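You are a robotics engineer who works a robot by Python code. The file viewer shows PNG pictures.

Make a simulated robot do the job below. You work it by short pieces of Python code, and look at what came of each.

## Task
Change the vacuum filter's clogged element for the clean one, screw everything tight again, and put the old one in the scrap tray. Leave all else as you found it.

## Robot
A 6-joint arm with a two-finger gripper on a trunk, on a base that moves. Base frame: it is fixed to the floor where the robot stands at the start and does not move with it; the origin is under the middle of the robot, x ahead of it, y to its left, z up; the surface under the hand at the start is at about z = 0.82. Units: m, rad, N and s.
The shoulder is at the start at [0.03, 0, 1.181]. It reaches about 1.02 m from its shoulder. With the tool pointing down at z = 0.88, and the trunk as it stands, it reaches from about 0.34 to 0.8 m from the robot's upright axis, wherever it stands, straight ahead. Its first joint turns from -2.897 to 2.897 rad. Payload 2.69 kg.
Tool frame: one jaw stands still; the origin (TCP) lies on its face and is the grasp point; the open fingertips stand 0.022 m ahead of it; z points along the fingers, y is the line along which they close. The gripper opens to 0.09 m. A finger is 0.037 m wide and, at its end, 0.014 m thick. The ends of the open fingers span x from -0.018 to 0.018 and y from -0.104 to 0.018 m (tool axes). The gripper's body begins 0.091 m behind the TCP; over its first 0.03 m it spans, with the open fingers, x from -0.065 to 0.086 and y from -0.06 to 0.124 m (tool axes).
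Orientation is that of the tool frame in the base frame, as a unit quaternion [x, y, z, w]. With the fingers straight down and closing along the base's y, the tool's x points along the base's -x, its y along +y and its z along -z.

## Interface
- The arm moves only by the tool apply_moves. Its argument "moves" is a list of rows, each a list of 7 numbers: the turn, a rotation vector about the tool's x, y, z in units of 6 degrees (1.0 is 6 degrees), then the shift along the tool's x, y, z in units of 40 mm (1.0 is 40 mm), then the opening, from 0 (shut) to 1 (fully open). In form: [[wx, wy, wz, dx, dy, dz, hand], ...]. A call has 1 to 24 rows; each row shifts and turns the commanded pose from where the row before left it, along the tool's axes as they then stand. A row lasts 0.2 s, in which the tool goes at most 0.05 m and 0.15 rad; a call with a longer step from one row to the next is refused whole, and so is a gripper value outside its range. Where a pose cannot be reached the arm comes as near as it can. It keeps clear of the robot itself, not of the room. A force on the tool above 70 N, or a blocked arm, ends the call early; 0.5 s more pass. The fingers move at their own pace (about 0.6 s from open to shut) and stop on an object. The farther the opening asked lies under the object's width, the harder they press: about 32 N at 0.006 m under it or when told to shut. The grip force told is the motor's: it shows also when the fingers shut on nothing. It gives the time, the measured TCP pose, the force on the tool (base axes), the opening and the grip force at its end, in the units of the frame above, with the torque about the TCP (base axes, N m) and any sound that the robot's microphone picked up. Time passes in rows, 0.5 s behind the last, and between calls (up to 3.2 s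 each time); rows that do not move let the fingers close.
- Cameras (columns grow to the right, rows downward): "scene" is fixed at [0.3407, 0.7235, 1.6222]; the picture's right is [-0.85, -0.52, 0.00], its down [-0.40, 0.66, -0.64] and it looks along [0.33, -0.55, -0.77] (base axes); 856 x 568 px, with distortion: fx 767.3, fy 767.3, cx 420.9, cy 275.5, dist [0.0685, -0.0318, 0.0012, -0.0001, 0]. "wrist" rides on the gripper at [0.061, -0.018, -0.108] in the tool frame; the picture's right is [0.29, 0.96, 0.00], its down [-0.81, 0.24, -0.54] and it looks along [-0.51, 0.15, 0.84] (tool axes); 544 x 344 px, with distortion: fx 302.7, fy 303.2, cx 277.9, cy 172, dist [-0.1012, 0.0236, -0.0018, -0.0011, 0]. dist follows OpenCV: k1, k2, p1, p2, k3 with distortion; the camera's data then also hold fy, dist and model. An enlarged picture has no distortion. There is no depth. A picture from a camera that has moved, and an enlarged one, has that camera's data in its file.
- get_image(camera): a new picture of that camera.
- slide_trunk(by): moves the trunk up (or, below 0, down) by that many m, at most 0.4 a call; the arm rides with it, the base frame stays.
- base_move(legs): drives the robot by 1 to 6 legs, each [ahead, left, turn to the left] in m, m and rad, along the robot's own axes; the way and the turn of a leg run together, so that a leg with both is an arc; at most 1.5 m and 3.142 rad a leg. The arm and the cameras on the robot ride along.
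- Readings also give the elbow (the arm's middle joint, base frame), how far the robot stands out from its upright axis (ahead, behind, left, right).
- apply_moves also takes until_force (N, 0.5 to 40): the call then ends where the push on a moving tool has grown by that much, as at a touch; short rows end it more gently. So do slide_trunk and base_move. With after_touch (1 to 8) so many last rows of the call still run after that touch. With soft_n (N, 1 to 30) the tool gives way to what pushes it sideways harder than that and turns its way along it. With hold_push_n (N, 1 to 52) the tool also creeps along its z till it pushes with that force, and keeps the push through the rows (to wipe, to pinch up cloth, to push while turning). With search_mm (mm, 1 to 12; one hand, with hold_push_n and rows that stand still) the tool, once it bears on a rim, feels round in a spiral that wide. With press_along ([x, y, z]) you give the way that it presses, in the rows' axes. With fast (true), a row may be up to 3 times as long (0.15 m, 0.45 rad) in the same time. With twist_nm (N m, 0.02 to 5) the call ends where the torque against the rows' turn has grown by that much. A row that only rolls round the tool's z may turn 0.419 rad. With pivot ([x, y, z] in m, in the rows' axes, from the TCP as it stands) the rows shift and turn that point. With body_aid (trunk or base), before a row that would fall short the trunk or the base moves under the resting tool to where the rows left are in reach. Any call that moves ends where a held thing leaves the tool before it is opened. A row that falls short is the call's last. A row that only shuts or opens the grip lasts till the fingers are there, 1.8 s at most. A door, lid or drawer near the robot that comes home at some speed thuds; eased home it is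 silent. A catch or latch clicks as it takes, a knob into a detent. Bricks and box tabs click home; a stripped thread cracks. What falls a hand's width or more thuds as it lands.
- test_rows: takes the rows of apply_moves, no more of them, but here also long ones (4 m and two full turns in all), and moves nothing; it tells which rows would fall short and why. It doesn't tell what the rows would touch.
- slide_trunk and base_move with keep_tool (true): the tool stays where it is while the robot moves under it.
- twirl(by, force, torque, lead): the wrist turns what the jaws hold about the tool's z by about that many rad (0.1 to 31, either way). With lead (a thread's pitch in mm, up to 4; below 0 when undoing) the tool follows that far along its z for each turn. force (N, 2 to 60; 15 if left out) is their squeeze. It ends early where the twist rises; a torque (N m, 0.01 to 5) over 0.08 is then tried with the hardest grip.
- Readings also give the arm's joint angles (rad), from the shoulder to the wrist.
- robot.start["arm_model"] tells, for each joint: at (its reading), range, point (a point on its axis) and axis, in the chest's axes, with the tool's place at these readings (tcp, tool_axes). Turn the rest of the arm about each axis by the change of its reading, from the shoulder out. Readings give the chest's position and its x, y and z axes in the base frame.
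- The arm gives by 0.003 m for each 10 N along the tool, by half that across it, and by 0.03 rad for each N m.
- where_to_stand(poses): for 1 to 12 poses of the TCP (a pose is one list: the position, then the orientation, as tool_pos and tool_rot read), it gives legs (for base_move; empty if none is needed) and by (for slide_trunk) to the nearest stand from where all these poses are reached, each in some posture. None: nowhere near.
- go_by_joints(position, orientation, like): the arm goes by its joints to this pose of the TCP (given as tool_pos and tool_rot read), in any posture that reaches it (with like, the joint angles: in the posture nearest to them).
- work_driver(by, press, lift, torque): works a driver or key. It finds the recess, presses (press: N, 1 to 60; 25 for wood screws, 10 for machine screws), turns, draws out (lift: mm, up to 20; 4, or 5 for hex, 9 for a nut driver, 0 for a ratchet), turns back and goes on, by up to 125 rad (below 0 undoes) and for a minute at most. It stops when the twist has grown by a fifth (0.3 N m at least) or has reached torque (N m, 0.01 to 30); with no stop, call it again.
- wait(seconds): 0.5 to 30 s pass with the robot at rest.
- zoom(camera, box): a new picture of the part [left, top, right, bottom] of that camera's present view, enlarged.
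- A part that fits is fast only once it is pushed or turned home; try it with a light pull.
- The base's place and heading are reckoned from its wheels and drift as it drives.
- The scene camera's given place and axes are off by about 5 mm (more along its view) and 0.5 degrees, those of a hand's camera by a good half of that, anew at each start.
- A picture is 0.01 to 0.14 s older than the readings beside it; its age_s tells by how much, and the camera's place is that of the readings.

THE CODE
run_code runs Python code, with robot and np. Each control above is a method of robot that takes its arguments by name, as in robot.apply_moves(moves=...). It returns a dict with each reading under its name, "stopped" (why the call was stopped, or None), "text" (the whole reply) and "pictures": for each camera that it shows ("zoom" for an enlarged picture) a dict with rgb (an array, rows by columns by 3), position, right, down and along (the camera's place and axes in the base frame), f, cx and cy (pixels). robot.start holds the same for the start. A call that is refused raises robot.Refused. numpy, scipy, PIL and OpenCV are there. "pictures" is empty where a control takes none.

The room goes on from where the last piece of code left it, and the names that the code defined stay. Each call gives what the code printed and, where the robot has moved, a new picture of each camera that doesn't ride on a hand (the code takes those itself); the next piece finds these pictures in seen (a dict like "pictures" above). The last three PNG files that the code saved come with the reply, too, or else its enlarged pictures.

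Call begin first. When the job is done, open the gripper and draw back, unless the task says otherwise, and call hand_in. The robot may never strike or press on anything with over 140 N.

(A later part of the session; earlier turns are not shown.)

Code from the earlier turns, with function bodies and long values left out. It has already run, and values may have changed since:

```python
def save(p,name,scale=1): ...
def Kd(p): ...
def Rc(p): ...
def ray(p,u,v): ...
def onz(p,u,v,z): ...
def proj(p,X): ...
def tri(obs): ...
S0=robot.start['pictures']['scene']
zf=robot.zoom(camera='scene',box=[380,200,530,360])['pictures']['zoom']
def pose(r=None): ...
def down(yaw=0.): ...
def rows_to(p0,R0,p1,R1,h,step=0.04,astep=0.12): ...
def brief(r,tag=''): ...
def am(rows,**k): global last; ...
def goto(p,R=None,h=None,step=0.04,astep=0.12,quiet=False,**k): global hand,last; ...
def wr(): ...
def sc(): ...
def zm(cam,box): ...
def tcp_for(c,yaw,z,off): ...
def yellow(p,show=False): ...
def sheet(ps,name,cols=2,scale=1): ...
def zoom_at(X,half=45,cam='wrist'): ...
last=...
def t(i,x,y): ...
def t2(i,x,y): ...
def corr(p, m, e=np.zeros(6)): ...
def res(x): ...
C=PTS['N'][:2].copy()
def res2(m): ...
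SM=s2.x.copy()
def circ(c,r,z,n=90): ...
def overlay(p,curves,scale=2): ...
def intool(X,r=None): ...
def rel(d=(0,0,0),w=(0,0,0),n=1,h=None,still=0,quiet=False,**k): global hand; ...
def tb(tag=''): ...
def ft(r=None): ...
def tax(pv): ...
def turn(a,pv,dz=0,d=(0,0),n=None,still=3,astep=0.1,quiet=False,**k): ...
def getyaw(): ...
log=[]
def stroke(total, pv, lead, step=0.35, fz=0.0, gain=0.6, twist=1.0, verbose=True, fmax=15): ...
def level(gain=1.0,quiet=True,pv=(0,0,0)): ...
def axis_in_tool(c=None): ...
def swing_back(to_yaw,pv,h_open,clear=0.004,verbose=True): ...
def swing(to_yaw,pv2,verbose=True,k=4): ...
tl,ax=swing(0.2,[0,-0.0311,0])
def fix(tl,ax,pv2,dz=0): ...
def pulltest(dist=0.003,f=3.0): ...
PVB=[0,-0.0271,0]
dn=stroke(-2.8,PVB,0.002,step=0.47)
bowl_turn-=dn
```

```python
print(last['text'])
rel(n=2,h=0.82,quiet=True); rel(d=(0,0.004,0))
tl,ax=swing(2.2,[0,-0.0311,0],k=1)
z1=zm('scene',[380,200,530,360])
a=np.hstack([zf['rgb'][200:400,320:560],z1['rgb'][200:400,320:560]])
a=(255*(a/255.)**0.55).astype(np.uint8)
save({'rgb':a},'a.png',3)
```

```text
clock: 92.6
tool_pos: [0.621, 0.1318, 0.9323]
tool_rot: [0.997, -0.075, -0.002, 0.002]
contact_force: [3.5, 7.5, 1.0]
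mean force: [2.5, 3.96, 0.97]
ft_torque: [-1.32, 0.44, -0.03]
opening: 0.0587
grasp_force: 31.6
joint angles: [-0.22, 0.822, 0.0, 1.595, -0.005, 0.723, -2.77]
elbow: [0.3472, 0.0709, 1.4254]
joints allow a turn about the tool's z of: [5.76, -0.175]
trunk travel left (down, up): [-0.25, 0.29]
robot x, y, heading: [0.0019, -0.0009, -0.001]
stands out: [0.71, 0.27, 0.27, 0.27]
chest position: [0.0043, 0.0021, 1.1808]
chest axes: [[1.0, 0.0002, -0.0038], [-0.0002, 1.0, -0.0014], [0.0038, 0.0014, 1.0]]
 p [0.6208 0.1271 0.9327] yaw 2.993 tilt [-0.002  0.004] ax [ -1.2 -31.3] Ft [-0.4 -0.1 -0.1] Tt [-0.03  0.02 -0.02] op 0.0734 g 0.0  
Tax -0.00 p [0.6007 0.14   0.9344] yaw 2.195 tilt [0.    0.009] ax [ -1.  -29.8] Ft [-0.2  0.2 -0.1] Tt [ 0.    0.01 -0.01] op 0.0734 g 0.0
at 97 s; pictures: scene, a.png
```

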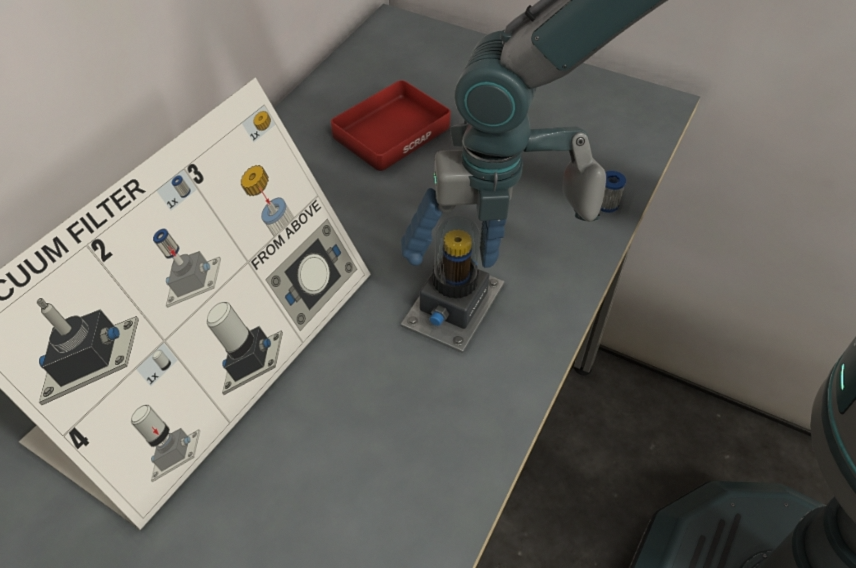

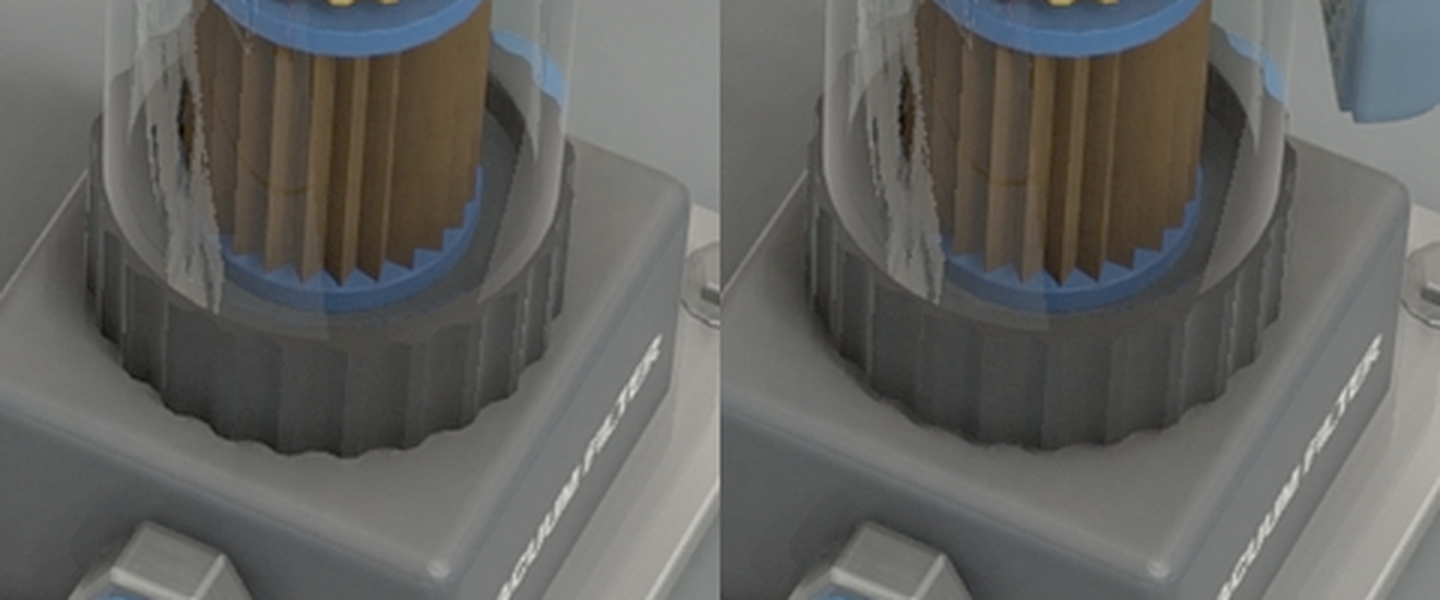

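```python
def pulltest(dist=0.002,thr=2.5):
    z0=pose()[0][2]; F0=ft()[0][2]
    rel(d=(0,0,-dist),n=3,still=4,quiet=True)
    F1=ft()[0][2]
    free=(F1<thr) and (F1-F0<thr)
    print('pull: rose %.1f mm, Fz %.1f -> %.1f'%((pose()[0][2]-z0)*1000,F0,F1), 'FREE?' if free else 'held','op',last['opening'])
    if not free: rel(d=(0,0,dist),n=1,quiet=True)
    return free
def bowl_cycle(direction=-1,released=False,h=0.6,verbose=False):
    global bowl_turn
    if not released:
        rel(n=2,h=0.82,quiet=True); rel(d=(0,0.004,0),quiet=True)
    tl,ax=swing(0.2 if direction<0 else 3.0,[0,-0.0311,0],verbose=False)
    fix(tl,ax,[0,-0.0311,0])
    rel(d=(0,-0.004,0),n=2,h=0.70,quiet=True)
    rel(n=4,h=h)
    k=len(log)
    dn=stroke(2.8*direction,PVB,0.002,step=0.56,verbose=verbose); bowl_turn-=dn
    for l in log[k:]: print('   yaw %.2f z %.4f F'%(l[0],l[1][2]),l[2].round(1),'T',l[3].round(2))
    print('bowl turned %.2f rad = %.2f turns'%(bowl_turn,bowl_turn/2/np.pi),last['stopped'])
for i in range(3):
    bowl_cycle(released=(i==0))
    if last['stopped']: break
    if pulltest(): break
```

```text
p [0.6186 0.1837 0.9345] yaw 0.206 tilt [0.002 0.   ] ax [ -0.3 -26.1] Ft [ 0.1 -2.8 -0.7] Tt [ 0.01 -0.01 -0.  ] op 0.0579 g 17.6  
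   yaw 0.76 z 0.9343 F [ 1.9 -5.7 -1.1] T [-0.06 -0.04  0.04]
   yaw 1.32 z 0.9343 F [ 2.5 -3.4 -0.3] T [-0.05 -0.04  0.03]
   yaw 1.88 z 0.9355 F [ 3.5 -1.6 -0.7] T [-0.02 -0.02  0.05]
   yaw 2.45 z 0.9342 F [ 2.4 -1.7  2.2] T [-0.28 -0.05 -0.  ]
   yaw 3.01 z 0.9357 F [ 1.8 -3.6 -0.9] T [-0.33 -0.28  0.04]
bowl turned 7.95 rad = 1.26 turns None
pull: rose 0.0 mm, Fz -0.9 -> 3.0 held op 0.0579
 p [0.6199 0.1835 0.9356] yaw 0.198 tilt [0.004 0.002] ax [  0.7 -25.7] Ft [ 0.6  1.4 -0.6] Tt [-0.07 -0.09 -0.02] op 0.0594 g 31.0  
   yaw 0.76 z 0.9349 F [-1.6 -0.6 -0. ] T [-0.   -0.03 -0.06]
   yaw 1.32 z 0.9355 F [ 0.4 -1.9 -1.3] T [-0.28 -0.25  0.06]
   yaw 1.88 z 0.9348 F [ 0.4 -3.8 -1.3] T [-0.52 -0.31 -0.04]
   yaw 2.44 z 0.9357 F [ 2.6 -2.3  0.1] T [-0.09 -0.03 -0.06]
   yaw 3.00 z 0.9361 F [ 2.5 -1.  -0.1] T [-0.2 -0.2  0. ]
bowl turned 10.74 rad = 1.71 turns None
pull: rose 0.0 mm, Fz -0.1 -> 0.5 FREE? op 0.0594
at 136 s; pictures: scene
```

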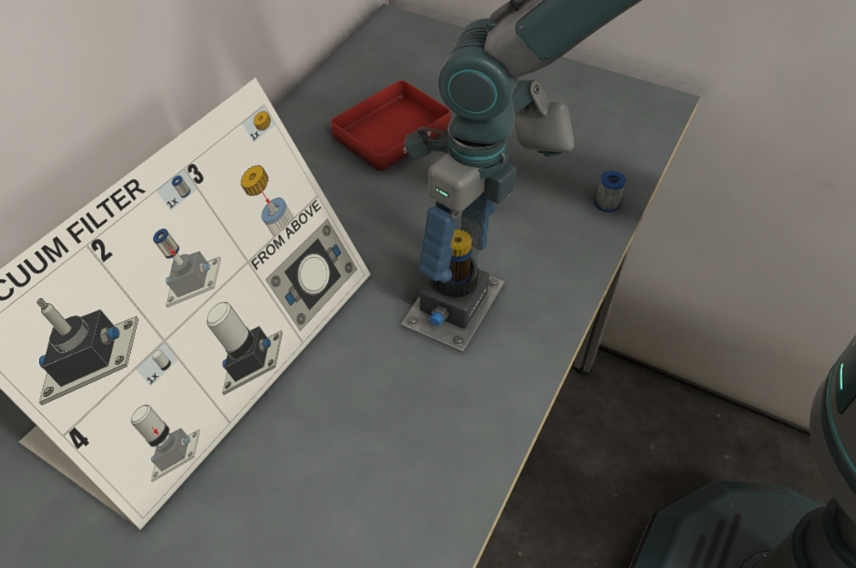

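```python
tb()
k=0
for i in range(5):
    rel(d=(0,0,-0.001),n=1,still=4); k+=1
    if ft()[0][2]>5: break
print(k)
```

```text
p [0.6209 0.1317 0.9361] yaw 2.995 tilt [-0.004 -0.006] ax [ -0.5 -26.7] Ft [ 4.2 -2.   0.5] Tt [-0.06 -0.02  0.08] op 0.0594 g 30.1  
 p [0.621  0.1317 0.9361] yaw 2.997 tilt [-0.004 -0.006] ax [ -0.6 -26.7] Ft [ 3.3 -4.5  2.6] Tt [-0.11 -0.13  0.09] op 0.0594 g 30.4  
 p [0.621  0.1317 0.9361] yaw 2.997 tilt [-0.004 -0.006] ax [ -0.6 -26.7] Ft [ 3.3 -2.   4.7] Tt [-0.15 -0.1   0.07] op 0.0594 g 30.2  
 p [0.621  0.1317 0.9361] yaw 2.997 tilt [-0.004 -0.006] ax [ -0.6 -26.7] Ft [ 3.5 -1.2  6.8] Tt [-0.17 -0.11  0.11] op 0.0594 g 30.8  
3
at 139 s; pictures: scene
```

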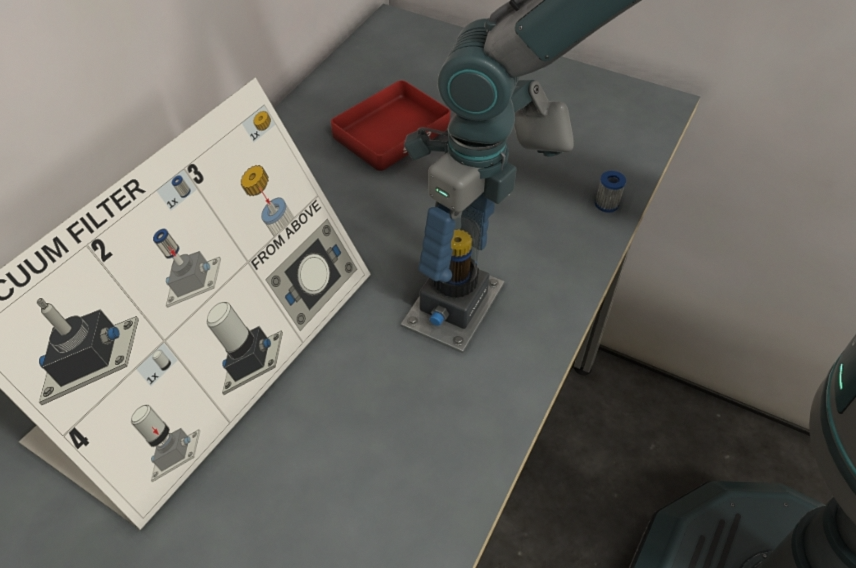

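```python
rel(d=(0,0,0.004),n=2,still=3)
def bowl_cycle_undo():
    global bowl_turn
    rel(n=2,h=0.82,quiet=True); rel(d=(0,0.004,0),quiet=True)
    tl,ax=swing(0.2,[0,-0.0311,0],verbose=False)
    ztar=0.931+bowl_turn/2/np.pi*0.002
    fix(tl,ax,[0,-0.0311,0],dz=pose()[0][2]-ztar)
    rel(d=(0,-0.004,0),n=2,h=0.70,quiet=True)
    rel(n=4,h=0.55)
    z0=pose()[0][2]; t0=bowl_turn
    rel(d=(0,0,-0.002),n=1,still=3,quiet=True)
    for i in range(5):
        dn=stroke(-0.56,PVB,0.002,step=0.57,fz=3.0,verbose=False); bowl_turn-=dn
        l=log[-1]; ex=(l[1][2]-z0)-(bowl_turn-t0)/2/np.pi*0.002
        print('   turns %.2f yaw %.2f z %.4f extra %.1f F'%(bowl_turn/2/np.pi,l[0],l[1][2],ex*1000),l[2].round(1),'T',l[3].round(2),last['opening'],last['stopped'])
        if last['stopped']: return 'stop'
        if ex>0.002 and l[2][2]<2: return 'free'
    rel(d=(0,0,-0.002),n=2,still=4)
    if ft()[0][2]<2.5: return 'free?'
    rel(d=(0,0,0.004),n=1,quiet=True)
    return 'held'
for i in range(4):
    st=bowl_cycle_undo(); print(st)
    if st!='held': break
```

```text
p [0.621  0.1317 0.9361] yaw 2.997 tilt [-0.004 -0.006] ax [ -0.6 -26.7] Ft [ 2.3 -0.4 -0.1] Tt [-0.2  -0.15 -0.  ] op 0.0594 g 30.0  
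 p [0.6196 0.1847 0.9335] yaw 0.196 tilt [0. 0.] ax [  0.6 -26.9] Ft [-0.9 -1.8 -1. ] Tt [-0.05  0.03  0.  ] op 0.0589 g 30.6  
   turns 1.80 yaw 0.76 z 0.9352 extra 1.5 F [ 0.8 -2.7  3.7] T [ 0.13 -0.02 -0.02] 0.0589 None
   turns 1.89 yaw 1.32 z 0.9344 extra 0.5 F [-0.1 -2.9  2.2] T [-0.19  0.23 -0.04] 0.0589 None
   turns 1.98 yaw 1.87 z 0.9347 extra 0.7 F [ 0.6 -2.2  4.6] T [-0.18  0.05 -0.03] 0.0589 None
   turns 2.07 yaw 2.43 z 0.9350 extra 0.8 F [ 0.6 -1.8  2.3] T [-0.11 -0.06 -0.03] 0.0589 None
   turns 2.16 yaw 3.00 z 0.9358 extra 1.4 F [ 0.2 -2.7  4.2] T [-0.07 -0.16 -0.01] 0.0589 None
 p [0.6209 0.132  0.9358] yaw 2.999 tilt [-0.004 -0.004] ax [ -0.4 -26.4] Ft [ 0.7 -0.6 10. ] Tt [-0.16 -0.14 -0.03] op 0.0589 g 30.0  
held
 p [0.6196 0.1855 0.9361] yaw 0.202 tilt [-0.002  0.004] ax [  0.9 -27.7] Ft [ 0.6 -0.1 -0.8] Tt [ 0.06  0.01 -0.01] op 0.0579 g 26.1  
   turns 2.25 yaw 0.76 z 0.9353 extra -1.0 F [ 0.5 -1.9  5.4] T [ 0.15 -0.04 -0.03] 0.0579 None
   turns 2.33 yaw 1.32 z 0.9369 extra 0.4 F [-0.3 -2.  -0.1] T [-0.01 -0.01  0.03] 0.0579 None
   turns 2.42 yaw 1.88 z 0.9359 extra -0.7 F [ 0.3 -3.5  0.8] T [-0.16  0.04  0.05] 0.0573 None
   turns 2.51 yaw 2.44 z 0.9367 extra -0.1 F [-1.4 -3.1  4.4] T [-0.15 -0.09  0.08] 0.0573 None
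   turns 2.60 yaw 3.00 z 0.9370 extra 0.0 F [-2.5 -1.3  0.7] T [-0.08 -0.14  0.03] 0.0573 None
 p [0.6211 0.1318 0.937 ] yaw 3.004 tilt [-0.002 -0.002] ax [ -0.5 -26.6] Ft [-1.2 -3.3  5.4] Tt [-0.17 -0.11 -0.07] op 0.0573 g 30.9  
held
 p [0.6194 0.1856 0.937 ] yaw 0.200 tilt [-0.     0.004] ax [  0.7 -27.8] Ft [-0.7  2.   0.3] Tt [ 0.09 -0.01  0.03] op 0.0594 g 31.7  
   turns 2.69 yaw 0.76 z 0.9365 extra -0.7 F [0.1 0.6 3.9] T [ 0.04  0.26 -0.04] 0.0594 None
   turns 2.78 yaw 1.32 z 0.9367 extra -0.7 F [-2.1 -0.7  3.2] T [-0.08  0.18 -0.02] 0.0594 None
   turns 2.87 yaw 1.88 z 0.9365 extra -1.0 F [-1.8 -2.5  3.2] T [-0.13  0.07  0.04] 0.0594 None
   turns 2.96 yaw 2.44 z 0.9372 extra -0.5 F [ 0.4 -2.2  3.3] T [-0.12 -0.06 -0.  ] 0.0594 None
   turns 3.05 yaw 3.00 z 0.9396 extra 1.7 F [ 0.4 -0.1  0.6] T [-0.    0.01 -0.02] 0.0594 None
 p [0.6201 0.13   0.9405] yaw 2.993 tilt [-0.002  0.004] ax [ -0.1 -28.5] Ft [ 0.1 -0.1  0.8] Tt [ 0.01  0.01 -0.01] op 0.0594 g 31.8  
free?
at 206 s; pictures: scene
```

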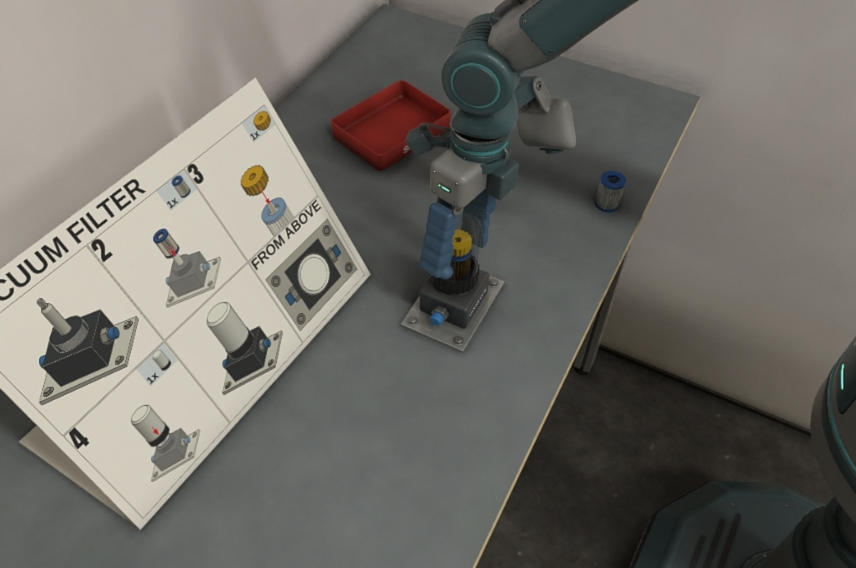

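```python
Wrel=wr(); rel_read=last
p,R=pose()
rel(d=(0,0,-0.015),n=5,until_force=4,still=0)
if not last['stopped']:
    goto(tcp_for(C,2.995,0.99,(-0.0004,-0.0271)),down(2.995),step=0.01,until_force=4); tb()
if not last['stopped']:
    rel(d=(0,0,-0.055),n=6,until_force=4)
save(wr(),'a.png',2)
save(zm('scene',[340,110,580,370]),'b.png')
```

```text
p [0.6205 0.1313 0.9549] yaw 2.993 tilt [-0.004  0.004] ax [ -0.3 -27.2] Ft [-0.1  0.1 -0.1] Tt [-0.03 -0.01 -0.02] op 0.0594 g 32.2  
 p [0.6218 0.1298 0.9908] yaw 3.004 z [ 0.004  -0.0003 -1.    ] F [-0.8, 0.2, -1.9] T [-0.02, -0.01, -0.01] op 0.0594 g 31.9 stop: None
 p [0.6218 0.1298 0.9908] yaw 3.004 tilt [ 0.004 -0.   ] ax [ -1.5 -28.5] Ft [-0.8 -0.1  1.9] Tt [-0.02  0.01  0.01] op 0.0594 g 31.9  
 p [0.6204 0.1304 1.0477] yaw 3.004 tilt [ 0.004 -0.   ] ax [ -0.  -28.1] Ft [-1.3  0.4 -0. ] Tt [-0.02  0.   -0.02] op 0.0594 g 31.4
at 212 s; pictures: scene, a.png, b.png
```

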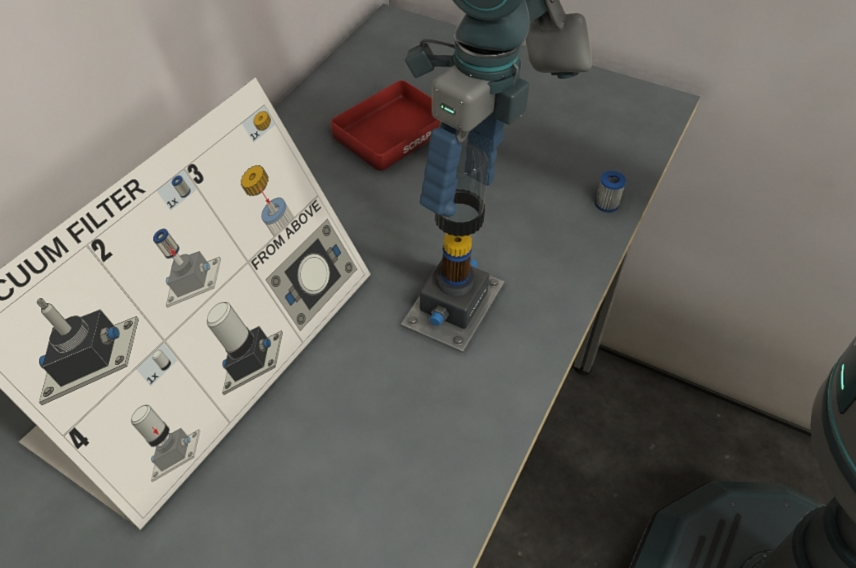

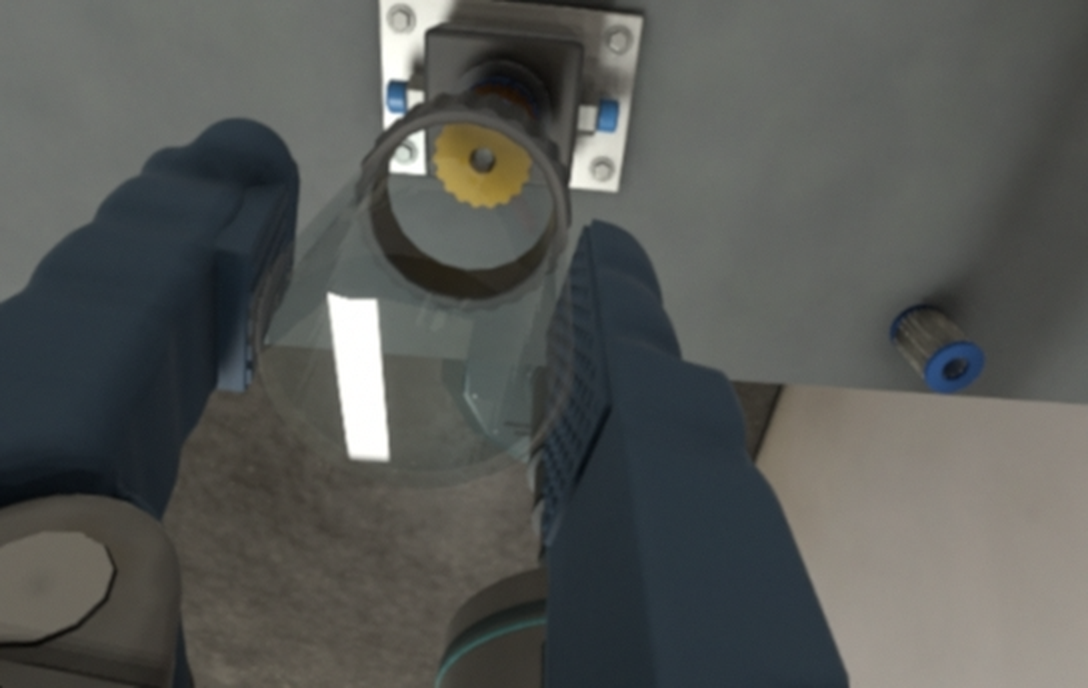

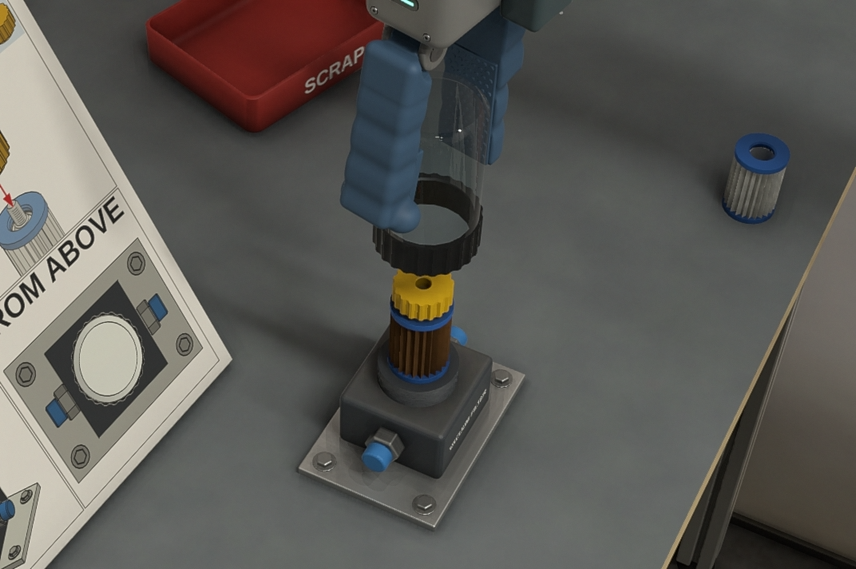

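```python
BP=np.array([0.58,0.36])
goto(tcp_for(BP,1.6,1.05,(0,-0.0271)),down(1.6),step=0.03)
goto(tcp_for(BP,1.6,0.905,(0,-0.0271)),down(1.6),step=0.025)
rel(d=(0,0,0.036),n=18,until_force=3)
rel(n=4)
save(wr(),'a.png',2)
u,v=proj(corr(S0,SM),[BP[0],BP[1],0.87])[0]
save(zm('scene',[u-120,v-80,u+120,v+80]),'b.png')
```

```text
p [0.5542 0.3594 1.0482] yaw 1.602 z [ 0.0014  0.0014 -1.    ] F [-0.3, -0.3, 0.1] T [-0.01, 0.0, -0.01] op 0.0594 g 31.5 stop: None
 p [0.5519 0.3582 0.9065] yaw 1.596 z [-0.0015  0.0042 -1.    ] F [0.6, -0.5, -1.4] T [0.0, -0.01, 0.02] op 0.0594 g 31.9 stop: None
 p [0.5529 0.3599 0.8826] yaw 1.596 tilt [-0.001  0.001] ax [203.4 -66.2] Ft [ 0.2 -0.6  1. ] Tt [-0.01 -0.03 -0.  ] op 0.0594 g 31.4 stopped in row 13: the force on the tool changed by as much as was asked; the commanded pose now lies on the row's line, as far along as the tool got 
 p [0.553  0.3599 0.8828] yaw 1.596 tilt [-0.001  0.004] ax [203.4 -66.1] Ft [0.1 0.  0.7] Tt [-0.04 -0.    0.01] op 0.0594 g 31.7
at 220 s; pictures: scene, a.png, b.png
```

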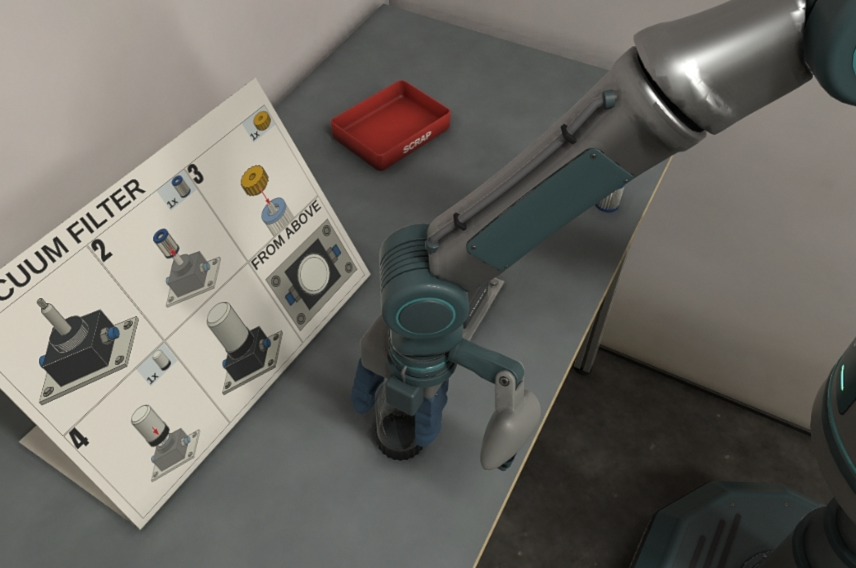

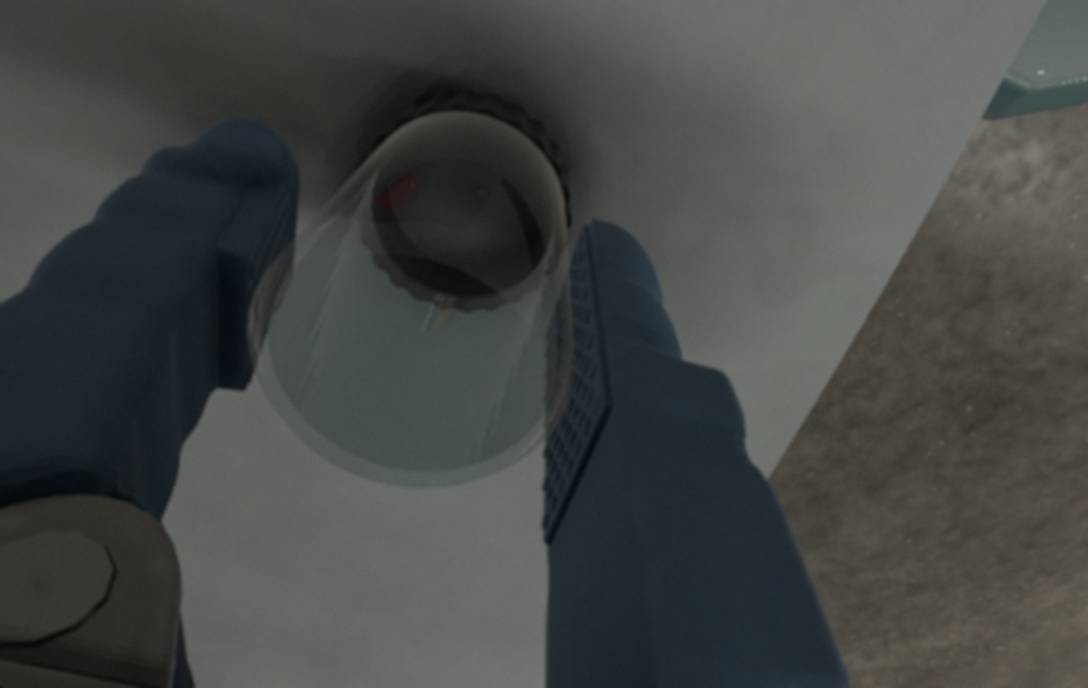

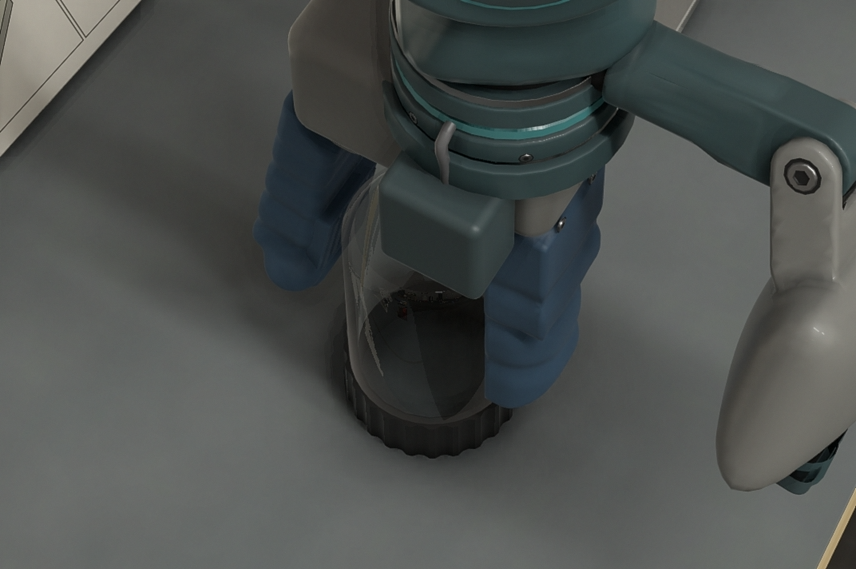

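```python
rel(d=(0,0,0.0012),n=1,still=3)
bowl_place=last
rel(n=3,h=0.70); rel(n=2,h=0.9,quiet=True)
rel(d=(0,0.006,0),n=1)
rel(d=(0,0,-0.13),n=6)
Wbowl=wr(); save(Wbowl,'a.png',2)
z2=zm('scene',[380,200,530,360])
save({'rgb':overlay(corr(z2,SM),[circ(C,0.017,0.945),circ(C,0.017,0.933),circ(C,0.018,0.929),circ(C,0.018,0.88),circ(C,0.025,0.88),circ(C,0.025,0.866)])[140:800,560:1200]},'b.png',1.4)
```

```text
p [0.5526 0.3602 0.8823] yaw 1.596 tilt [-0.001  0.004] ax [203.7 -66.5] Ft [-0.9 -0.2 -0.9] Tt [-0.02 -0.03 -0.03] op 0.0594 g 31.3  
 p [0.5535 0.3596 0.8813] yaw 1.596 tilt [-0.004  0.001] ax [203.1 -65.6] Ft [-0.   0.1 -0.9] Tt [ 0.03  0.   -0.  ] op 0.0633 g 0.1  
 p [0.546  0.3592 0.8812] yaw 1.596 tilt [0.007 0.004] ax [202.9 -73.1] Ft [1.  0.2 0.3] Tt [-0.01 -0.    0.01] op 0.0816 g 0.1  
 p [0.5446 0.3601 1.0116] yaw 1.596 tilt [0.004 0.004] ax [203.8 -74.5] Ft [-0.7 -0.1 -0.3] Tt [ 0.   -0.01  0.05] op 0.0816 g 0.0
at 225 s; pictures: scene, a.png, b.png
```

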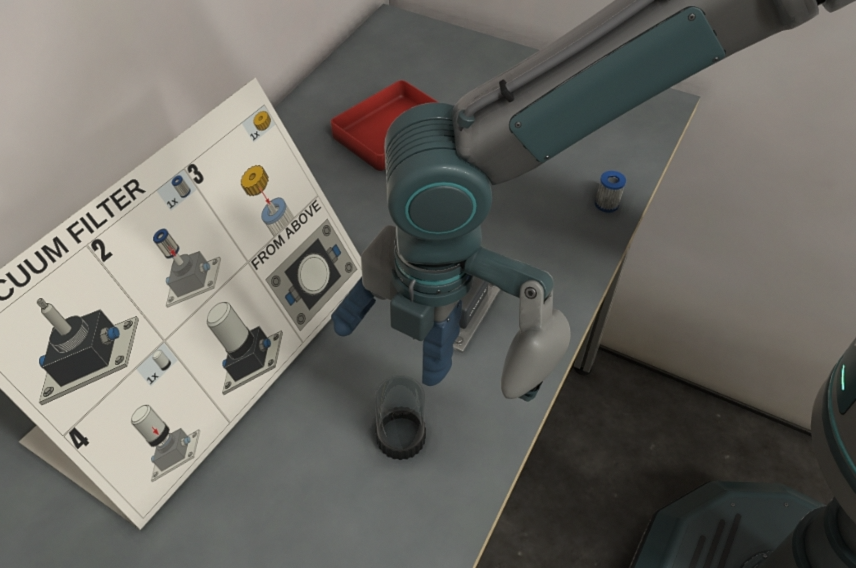

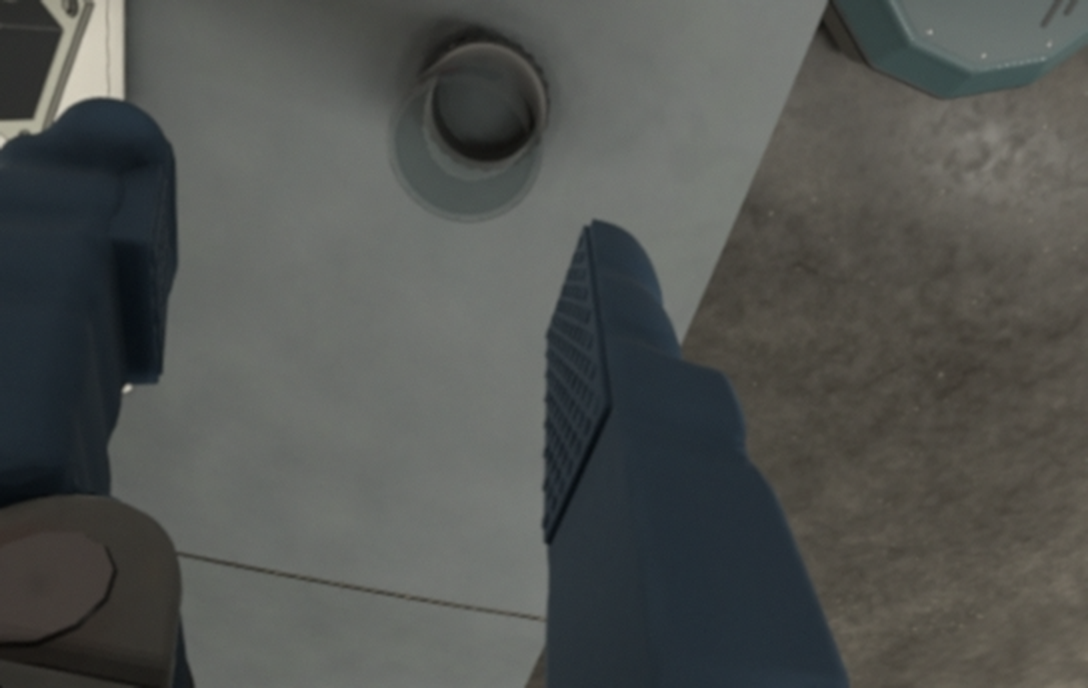

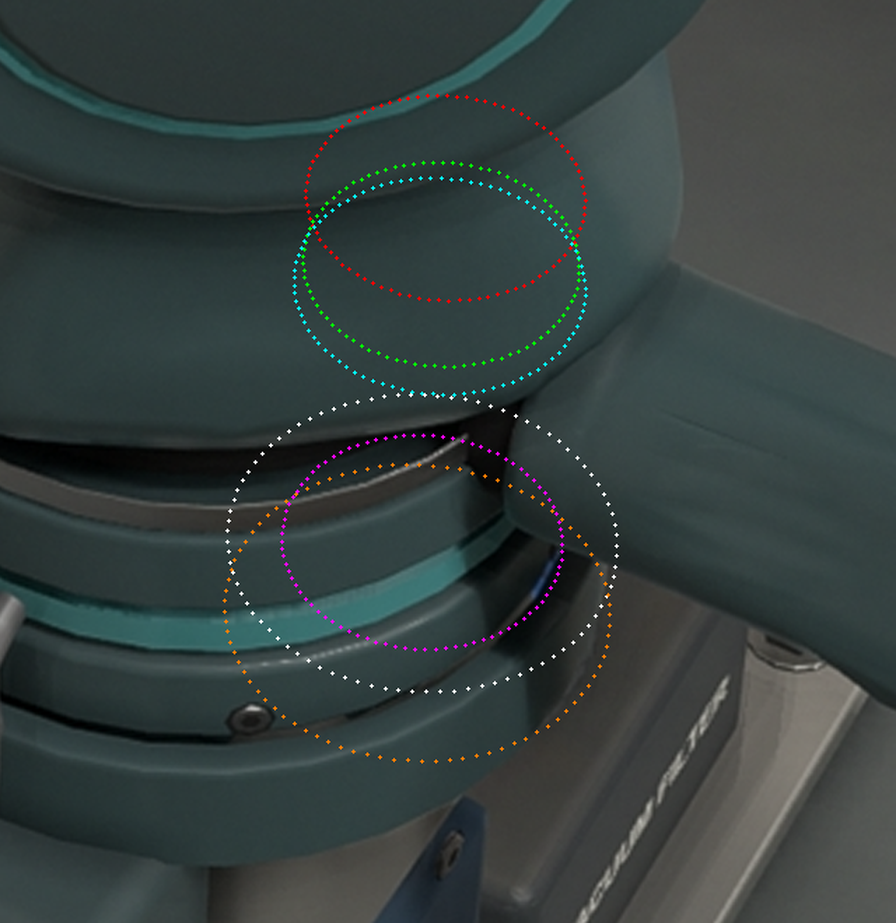

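```python
yaw=2.1
goto(tcp_for(C,yaw,1.01,(0,0.004)),down(yaw),h=0.40,step=0.03)
goto(tcp_for(C,yaw,0.978,(0,0.004)),down(yaw),step=0.02)
z2=zm('scene',[380,200,530,360])
save({'rgb':overlay(corr(z2,SM),[circ(C,0.017,0.945),circ(C,0.017,0.933),circ(C,0.018,0.929),circ(C,0.018,0.88),circ(C,0.025,0.88),circ(C,0.025,0.866)])[40:800,460:1200]},'a.png',1.3)
rel(d=(0,0,0.018),n=18,until_force=2.5)
zfix=pose()[0][2]
rel(d=(0,0,-0.010),n=1)
goto(tcp_for(C,yaw,0.977,(0,-0.040)),down(yaw),step=0.02)
rel(d=(0,0,0.020),n=20,until_force=2.5)
zmov=pose()[0][2]
save(zm('scene',[400,190,520,270]),'b.png')
rel(d=(0,0,-0.015),n=1)
print(zfix,zmov)
```

```text
p [0.6291 0.1595 1.0104] yaw 2.102 z [-0.0045  0.0003 -1.    ] F [-0.4, 0.4, -0.4] T [0.03, 0.01, 0.01] op 0.0362 g 0.1 stop: None
 p [0.6291 0.1608 0.9775] yaw 2.101 z [-0.0037 -0.0025 -1.    ] F [0.1, 0.2, -0.7] T [0.01, 0.01, -0.03] op 0.0362 g 0.1 stop: None
 p [0.6275 0.1602 0.9701] yaw 2.101 tilt [-0.004 -0.002] ax [0.1 3.8] Ft [-0.1  0.8 -1.6] Tt [-0.03  0.01 -0.02] op 0.0362 g 0.1 stopped in row 11: the force on the tool changed by as much as was asked; the commanded pose now lies on the row's line, as far along as the tool got 
 p [0.6268 0.1591 0.9796] yaw 2.101 tilt [-0.004 -0.002] ax [-0.5  2.6] Ft [ 0.3 -0.1  0.9] Tt [-0.04  0.    0.01] op 0.0362 g 0.1  
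 p [0.5911 0.1389 0.9772] yaw 2.099 z [ 0.0035 -0.002  -1.    ] F [-0.2, -0.7, 0.4] T [-0.03, -0.03, -0.01] op 0.0362 g 0.0 stop: None
 p [0.5907 0.1397 0.9646] yaw 2.099 tilt [ 0.005 -0.003] ax [  0.9 -38.3] Ft [ 0.1 -0.4 -0.8] Tt [ 0.02 -0.03  0.03] op 0.0362 g 0.0 stopped in row 14: the force on the tool changed by as much as was asked; the commanded pose now lies on the row's line, as far along as the tool got 
 p [0.5903 0.139  0.9805] yaw 2.099 tilt [ 0.003 -0.002] ax [  0.5 -39. ] Ft [0.6 1.2 0.4] Tt [-0.01 -0.01  0.01] op 0.0362 g 0.1  
0.9701 0.9646
at 236 s; pictures: scene, a.png, b.png
```

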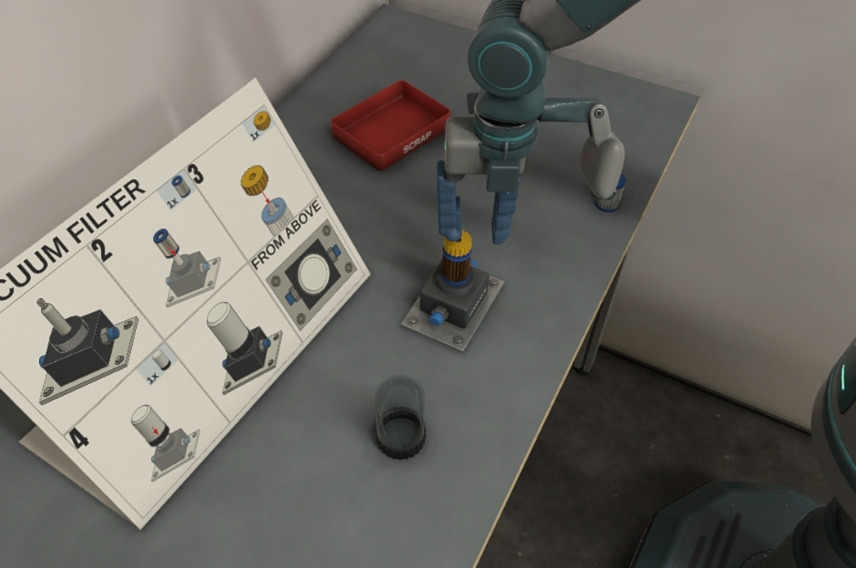

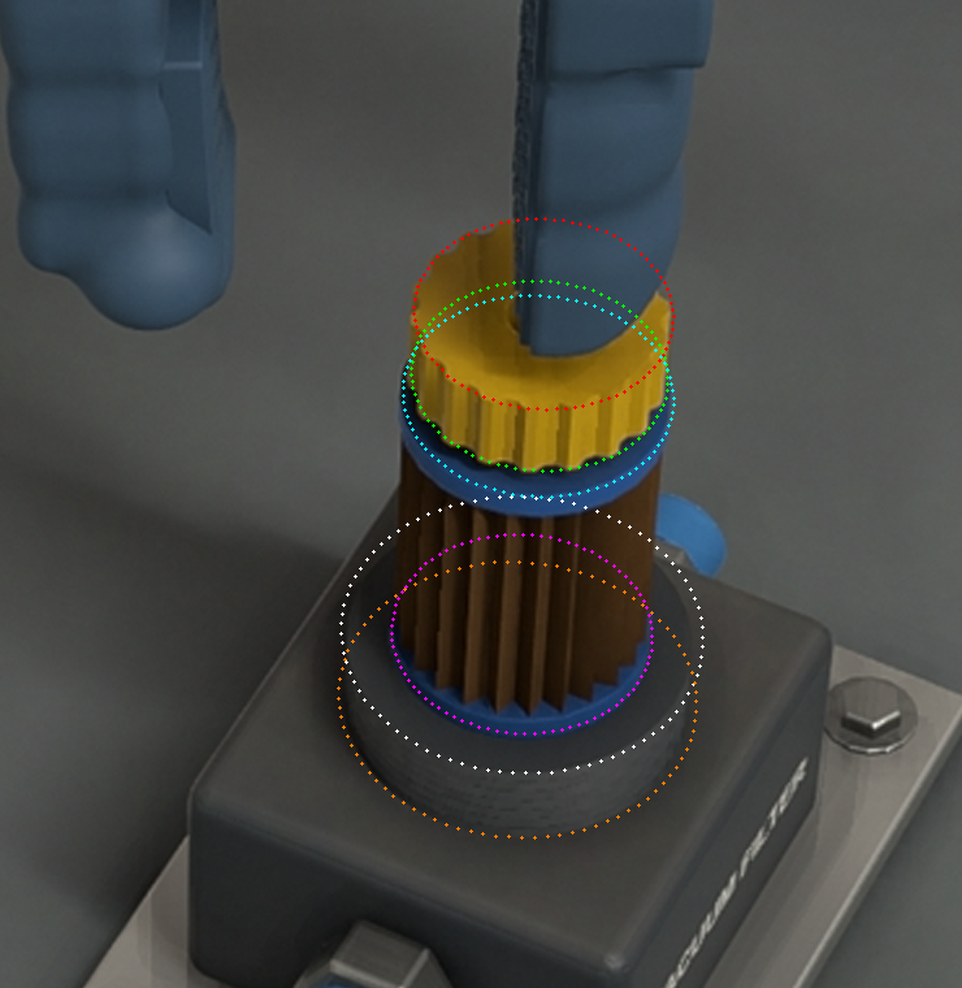

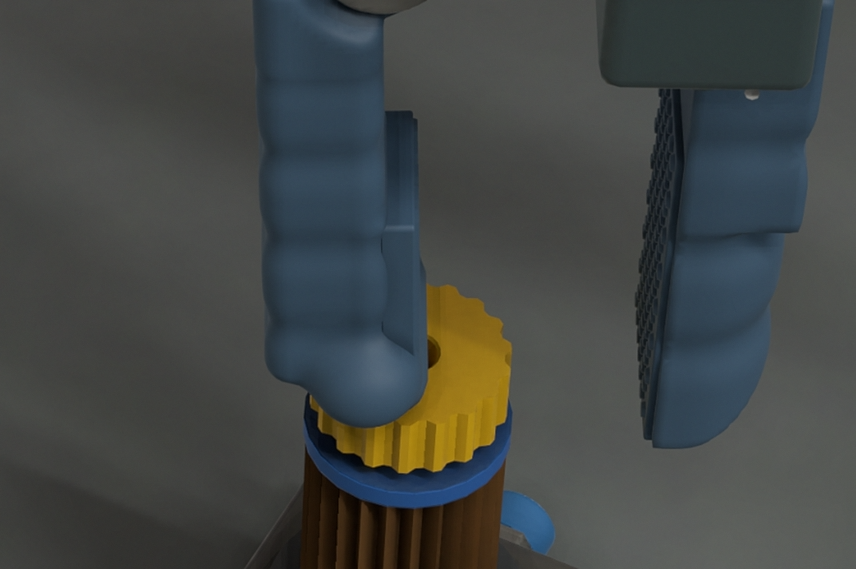

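```python
RN=0.017
goto(tcp_for(C,yaw,0.978,(0,-RN-0.004)),down(yaw),h=0.56,step=0.02)
goto(tcp_for(C,yaw,0.9590,(0,-RN-0.004)),down(yaw),step=0.003,until_force=3); tb()
rel(d=(0,-0.008,0),n=10,until_force=2.0)
rel(n=3)
ims=[zm('scene',[410,200,510,270])]
rel(n=4,h=0.40)
rel(n=4,h=0.35)
ims.append(zm('scene',[410,200,510,270]))
rel(n=4,h=0.30)
ims.append(zm('scene',[410,200,510,270]))
sheet(ims,'a.png',2,0.9)
save(zm('wrist',[150,40,370,180]),'b.png',2)
```

```text
p [0.6065 0.1477 0.9783] yaw 2.099 z [ 0.0025 -0.0037 -1.    ] F [0.4, 0.4, -0.1] T [0.02, 0.0, -0.02] op 0.0501 g 0.0 stop: None
 p [0.6057 0.1463 0.9582] yaw 2.099 z [-0.0042  0.0047 -1.    ] F [0.5, 0.3, -0.5] T [-0.01, 0.03, 0.0] op 0.0501 g 0.1 stop: None
 p [0.6057 0.1463 0.9582] yaw 2.099 tilt [-0.004  0.005] ax [ -0.9 -22. ] Ft [-0.  -0.6  0.5] Tt [-0.03 -0.01  0.  ] op 0.0501 g 0.1  
 p [0.6095 0.1494 0.9582] yaw 2.099 tilt [-0.004  0.005] ax [ -0.2 -17.2] Ft [-1.6  2.3 -0.3] Tt [ 0.02 -0.03  0.01] op 0.0501 g 0.1 stopped in row 8: the force on the tool changed by as much as was asked; the commanded pose now lies on the row's line, as far along as the tool got 
 p [0.6095 0.1494 0.9585] yaw 2.099 tilt [-0.004  0.005] ax [ -0.2 -17.2] Ft [-0.2  1.7  0.3] Tt [-0.01  0.   -0.01] op 0.0501 g 0.1  
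 p [0.6094 0.1494 0.9583] yaw 2.102 tilt [0.001 0.006] ax [ -0.1 -17.3] Ft [ 0.1  1.3 -0.3] Tt [-0.04 -0.    0.01] op 0.036 g 0.0  
 p [0.6093 0.1486 0.964 ] yaw 2.099 tilt [0.008 0.009] ax [ -0.8 -17.8] Ft [-0.5  3.4 -7.6] Tt [ 0.27 -0.03  0.01] op 0.0298 g 0.0  
 p [0.6107 0.1497 0.9642] yaw 2.099 tilt [0.005 0.009] ax [ -0.5 -16. ] Ft [ -1.2   4.5 -12.9] Tt [ 0.25 -0.03 -0.02] op 0.0262 g 4.1
at 246 s; pictures: scene, a.png, b.png
```

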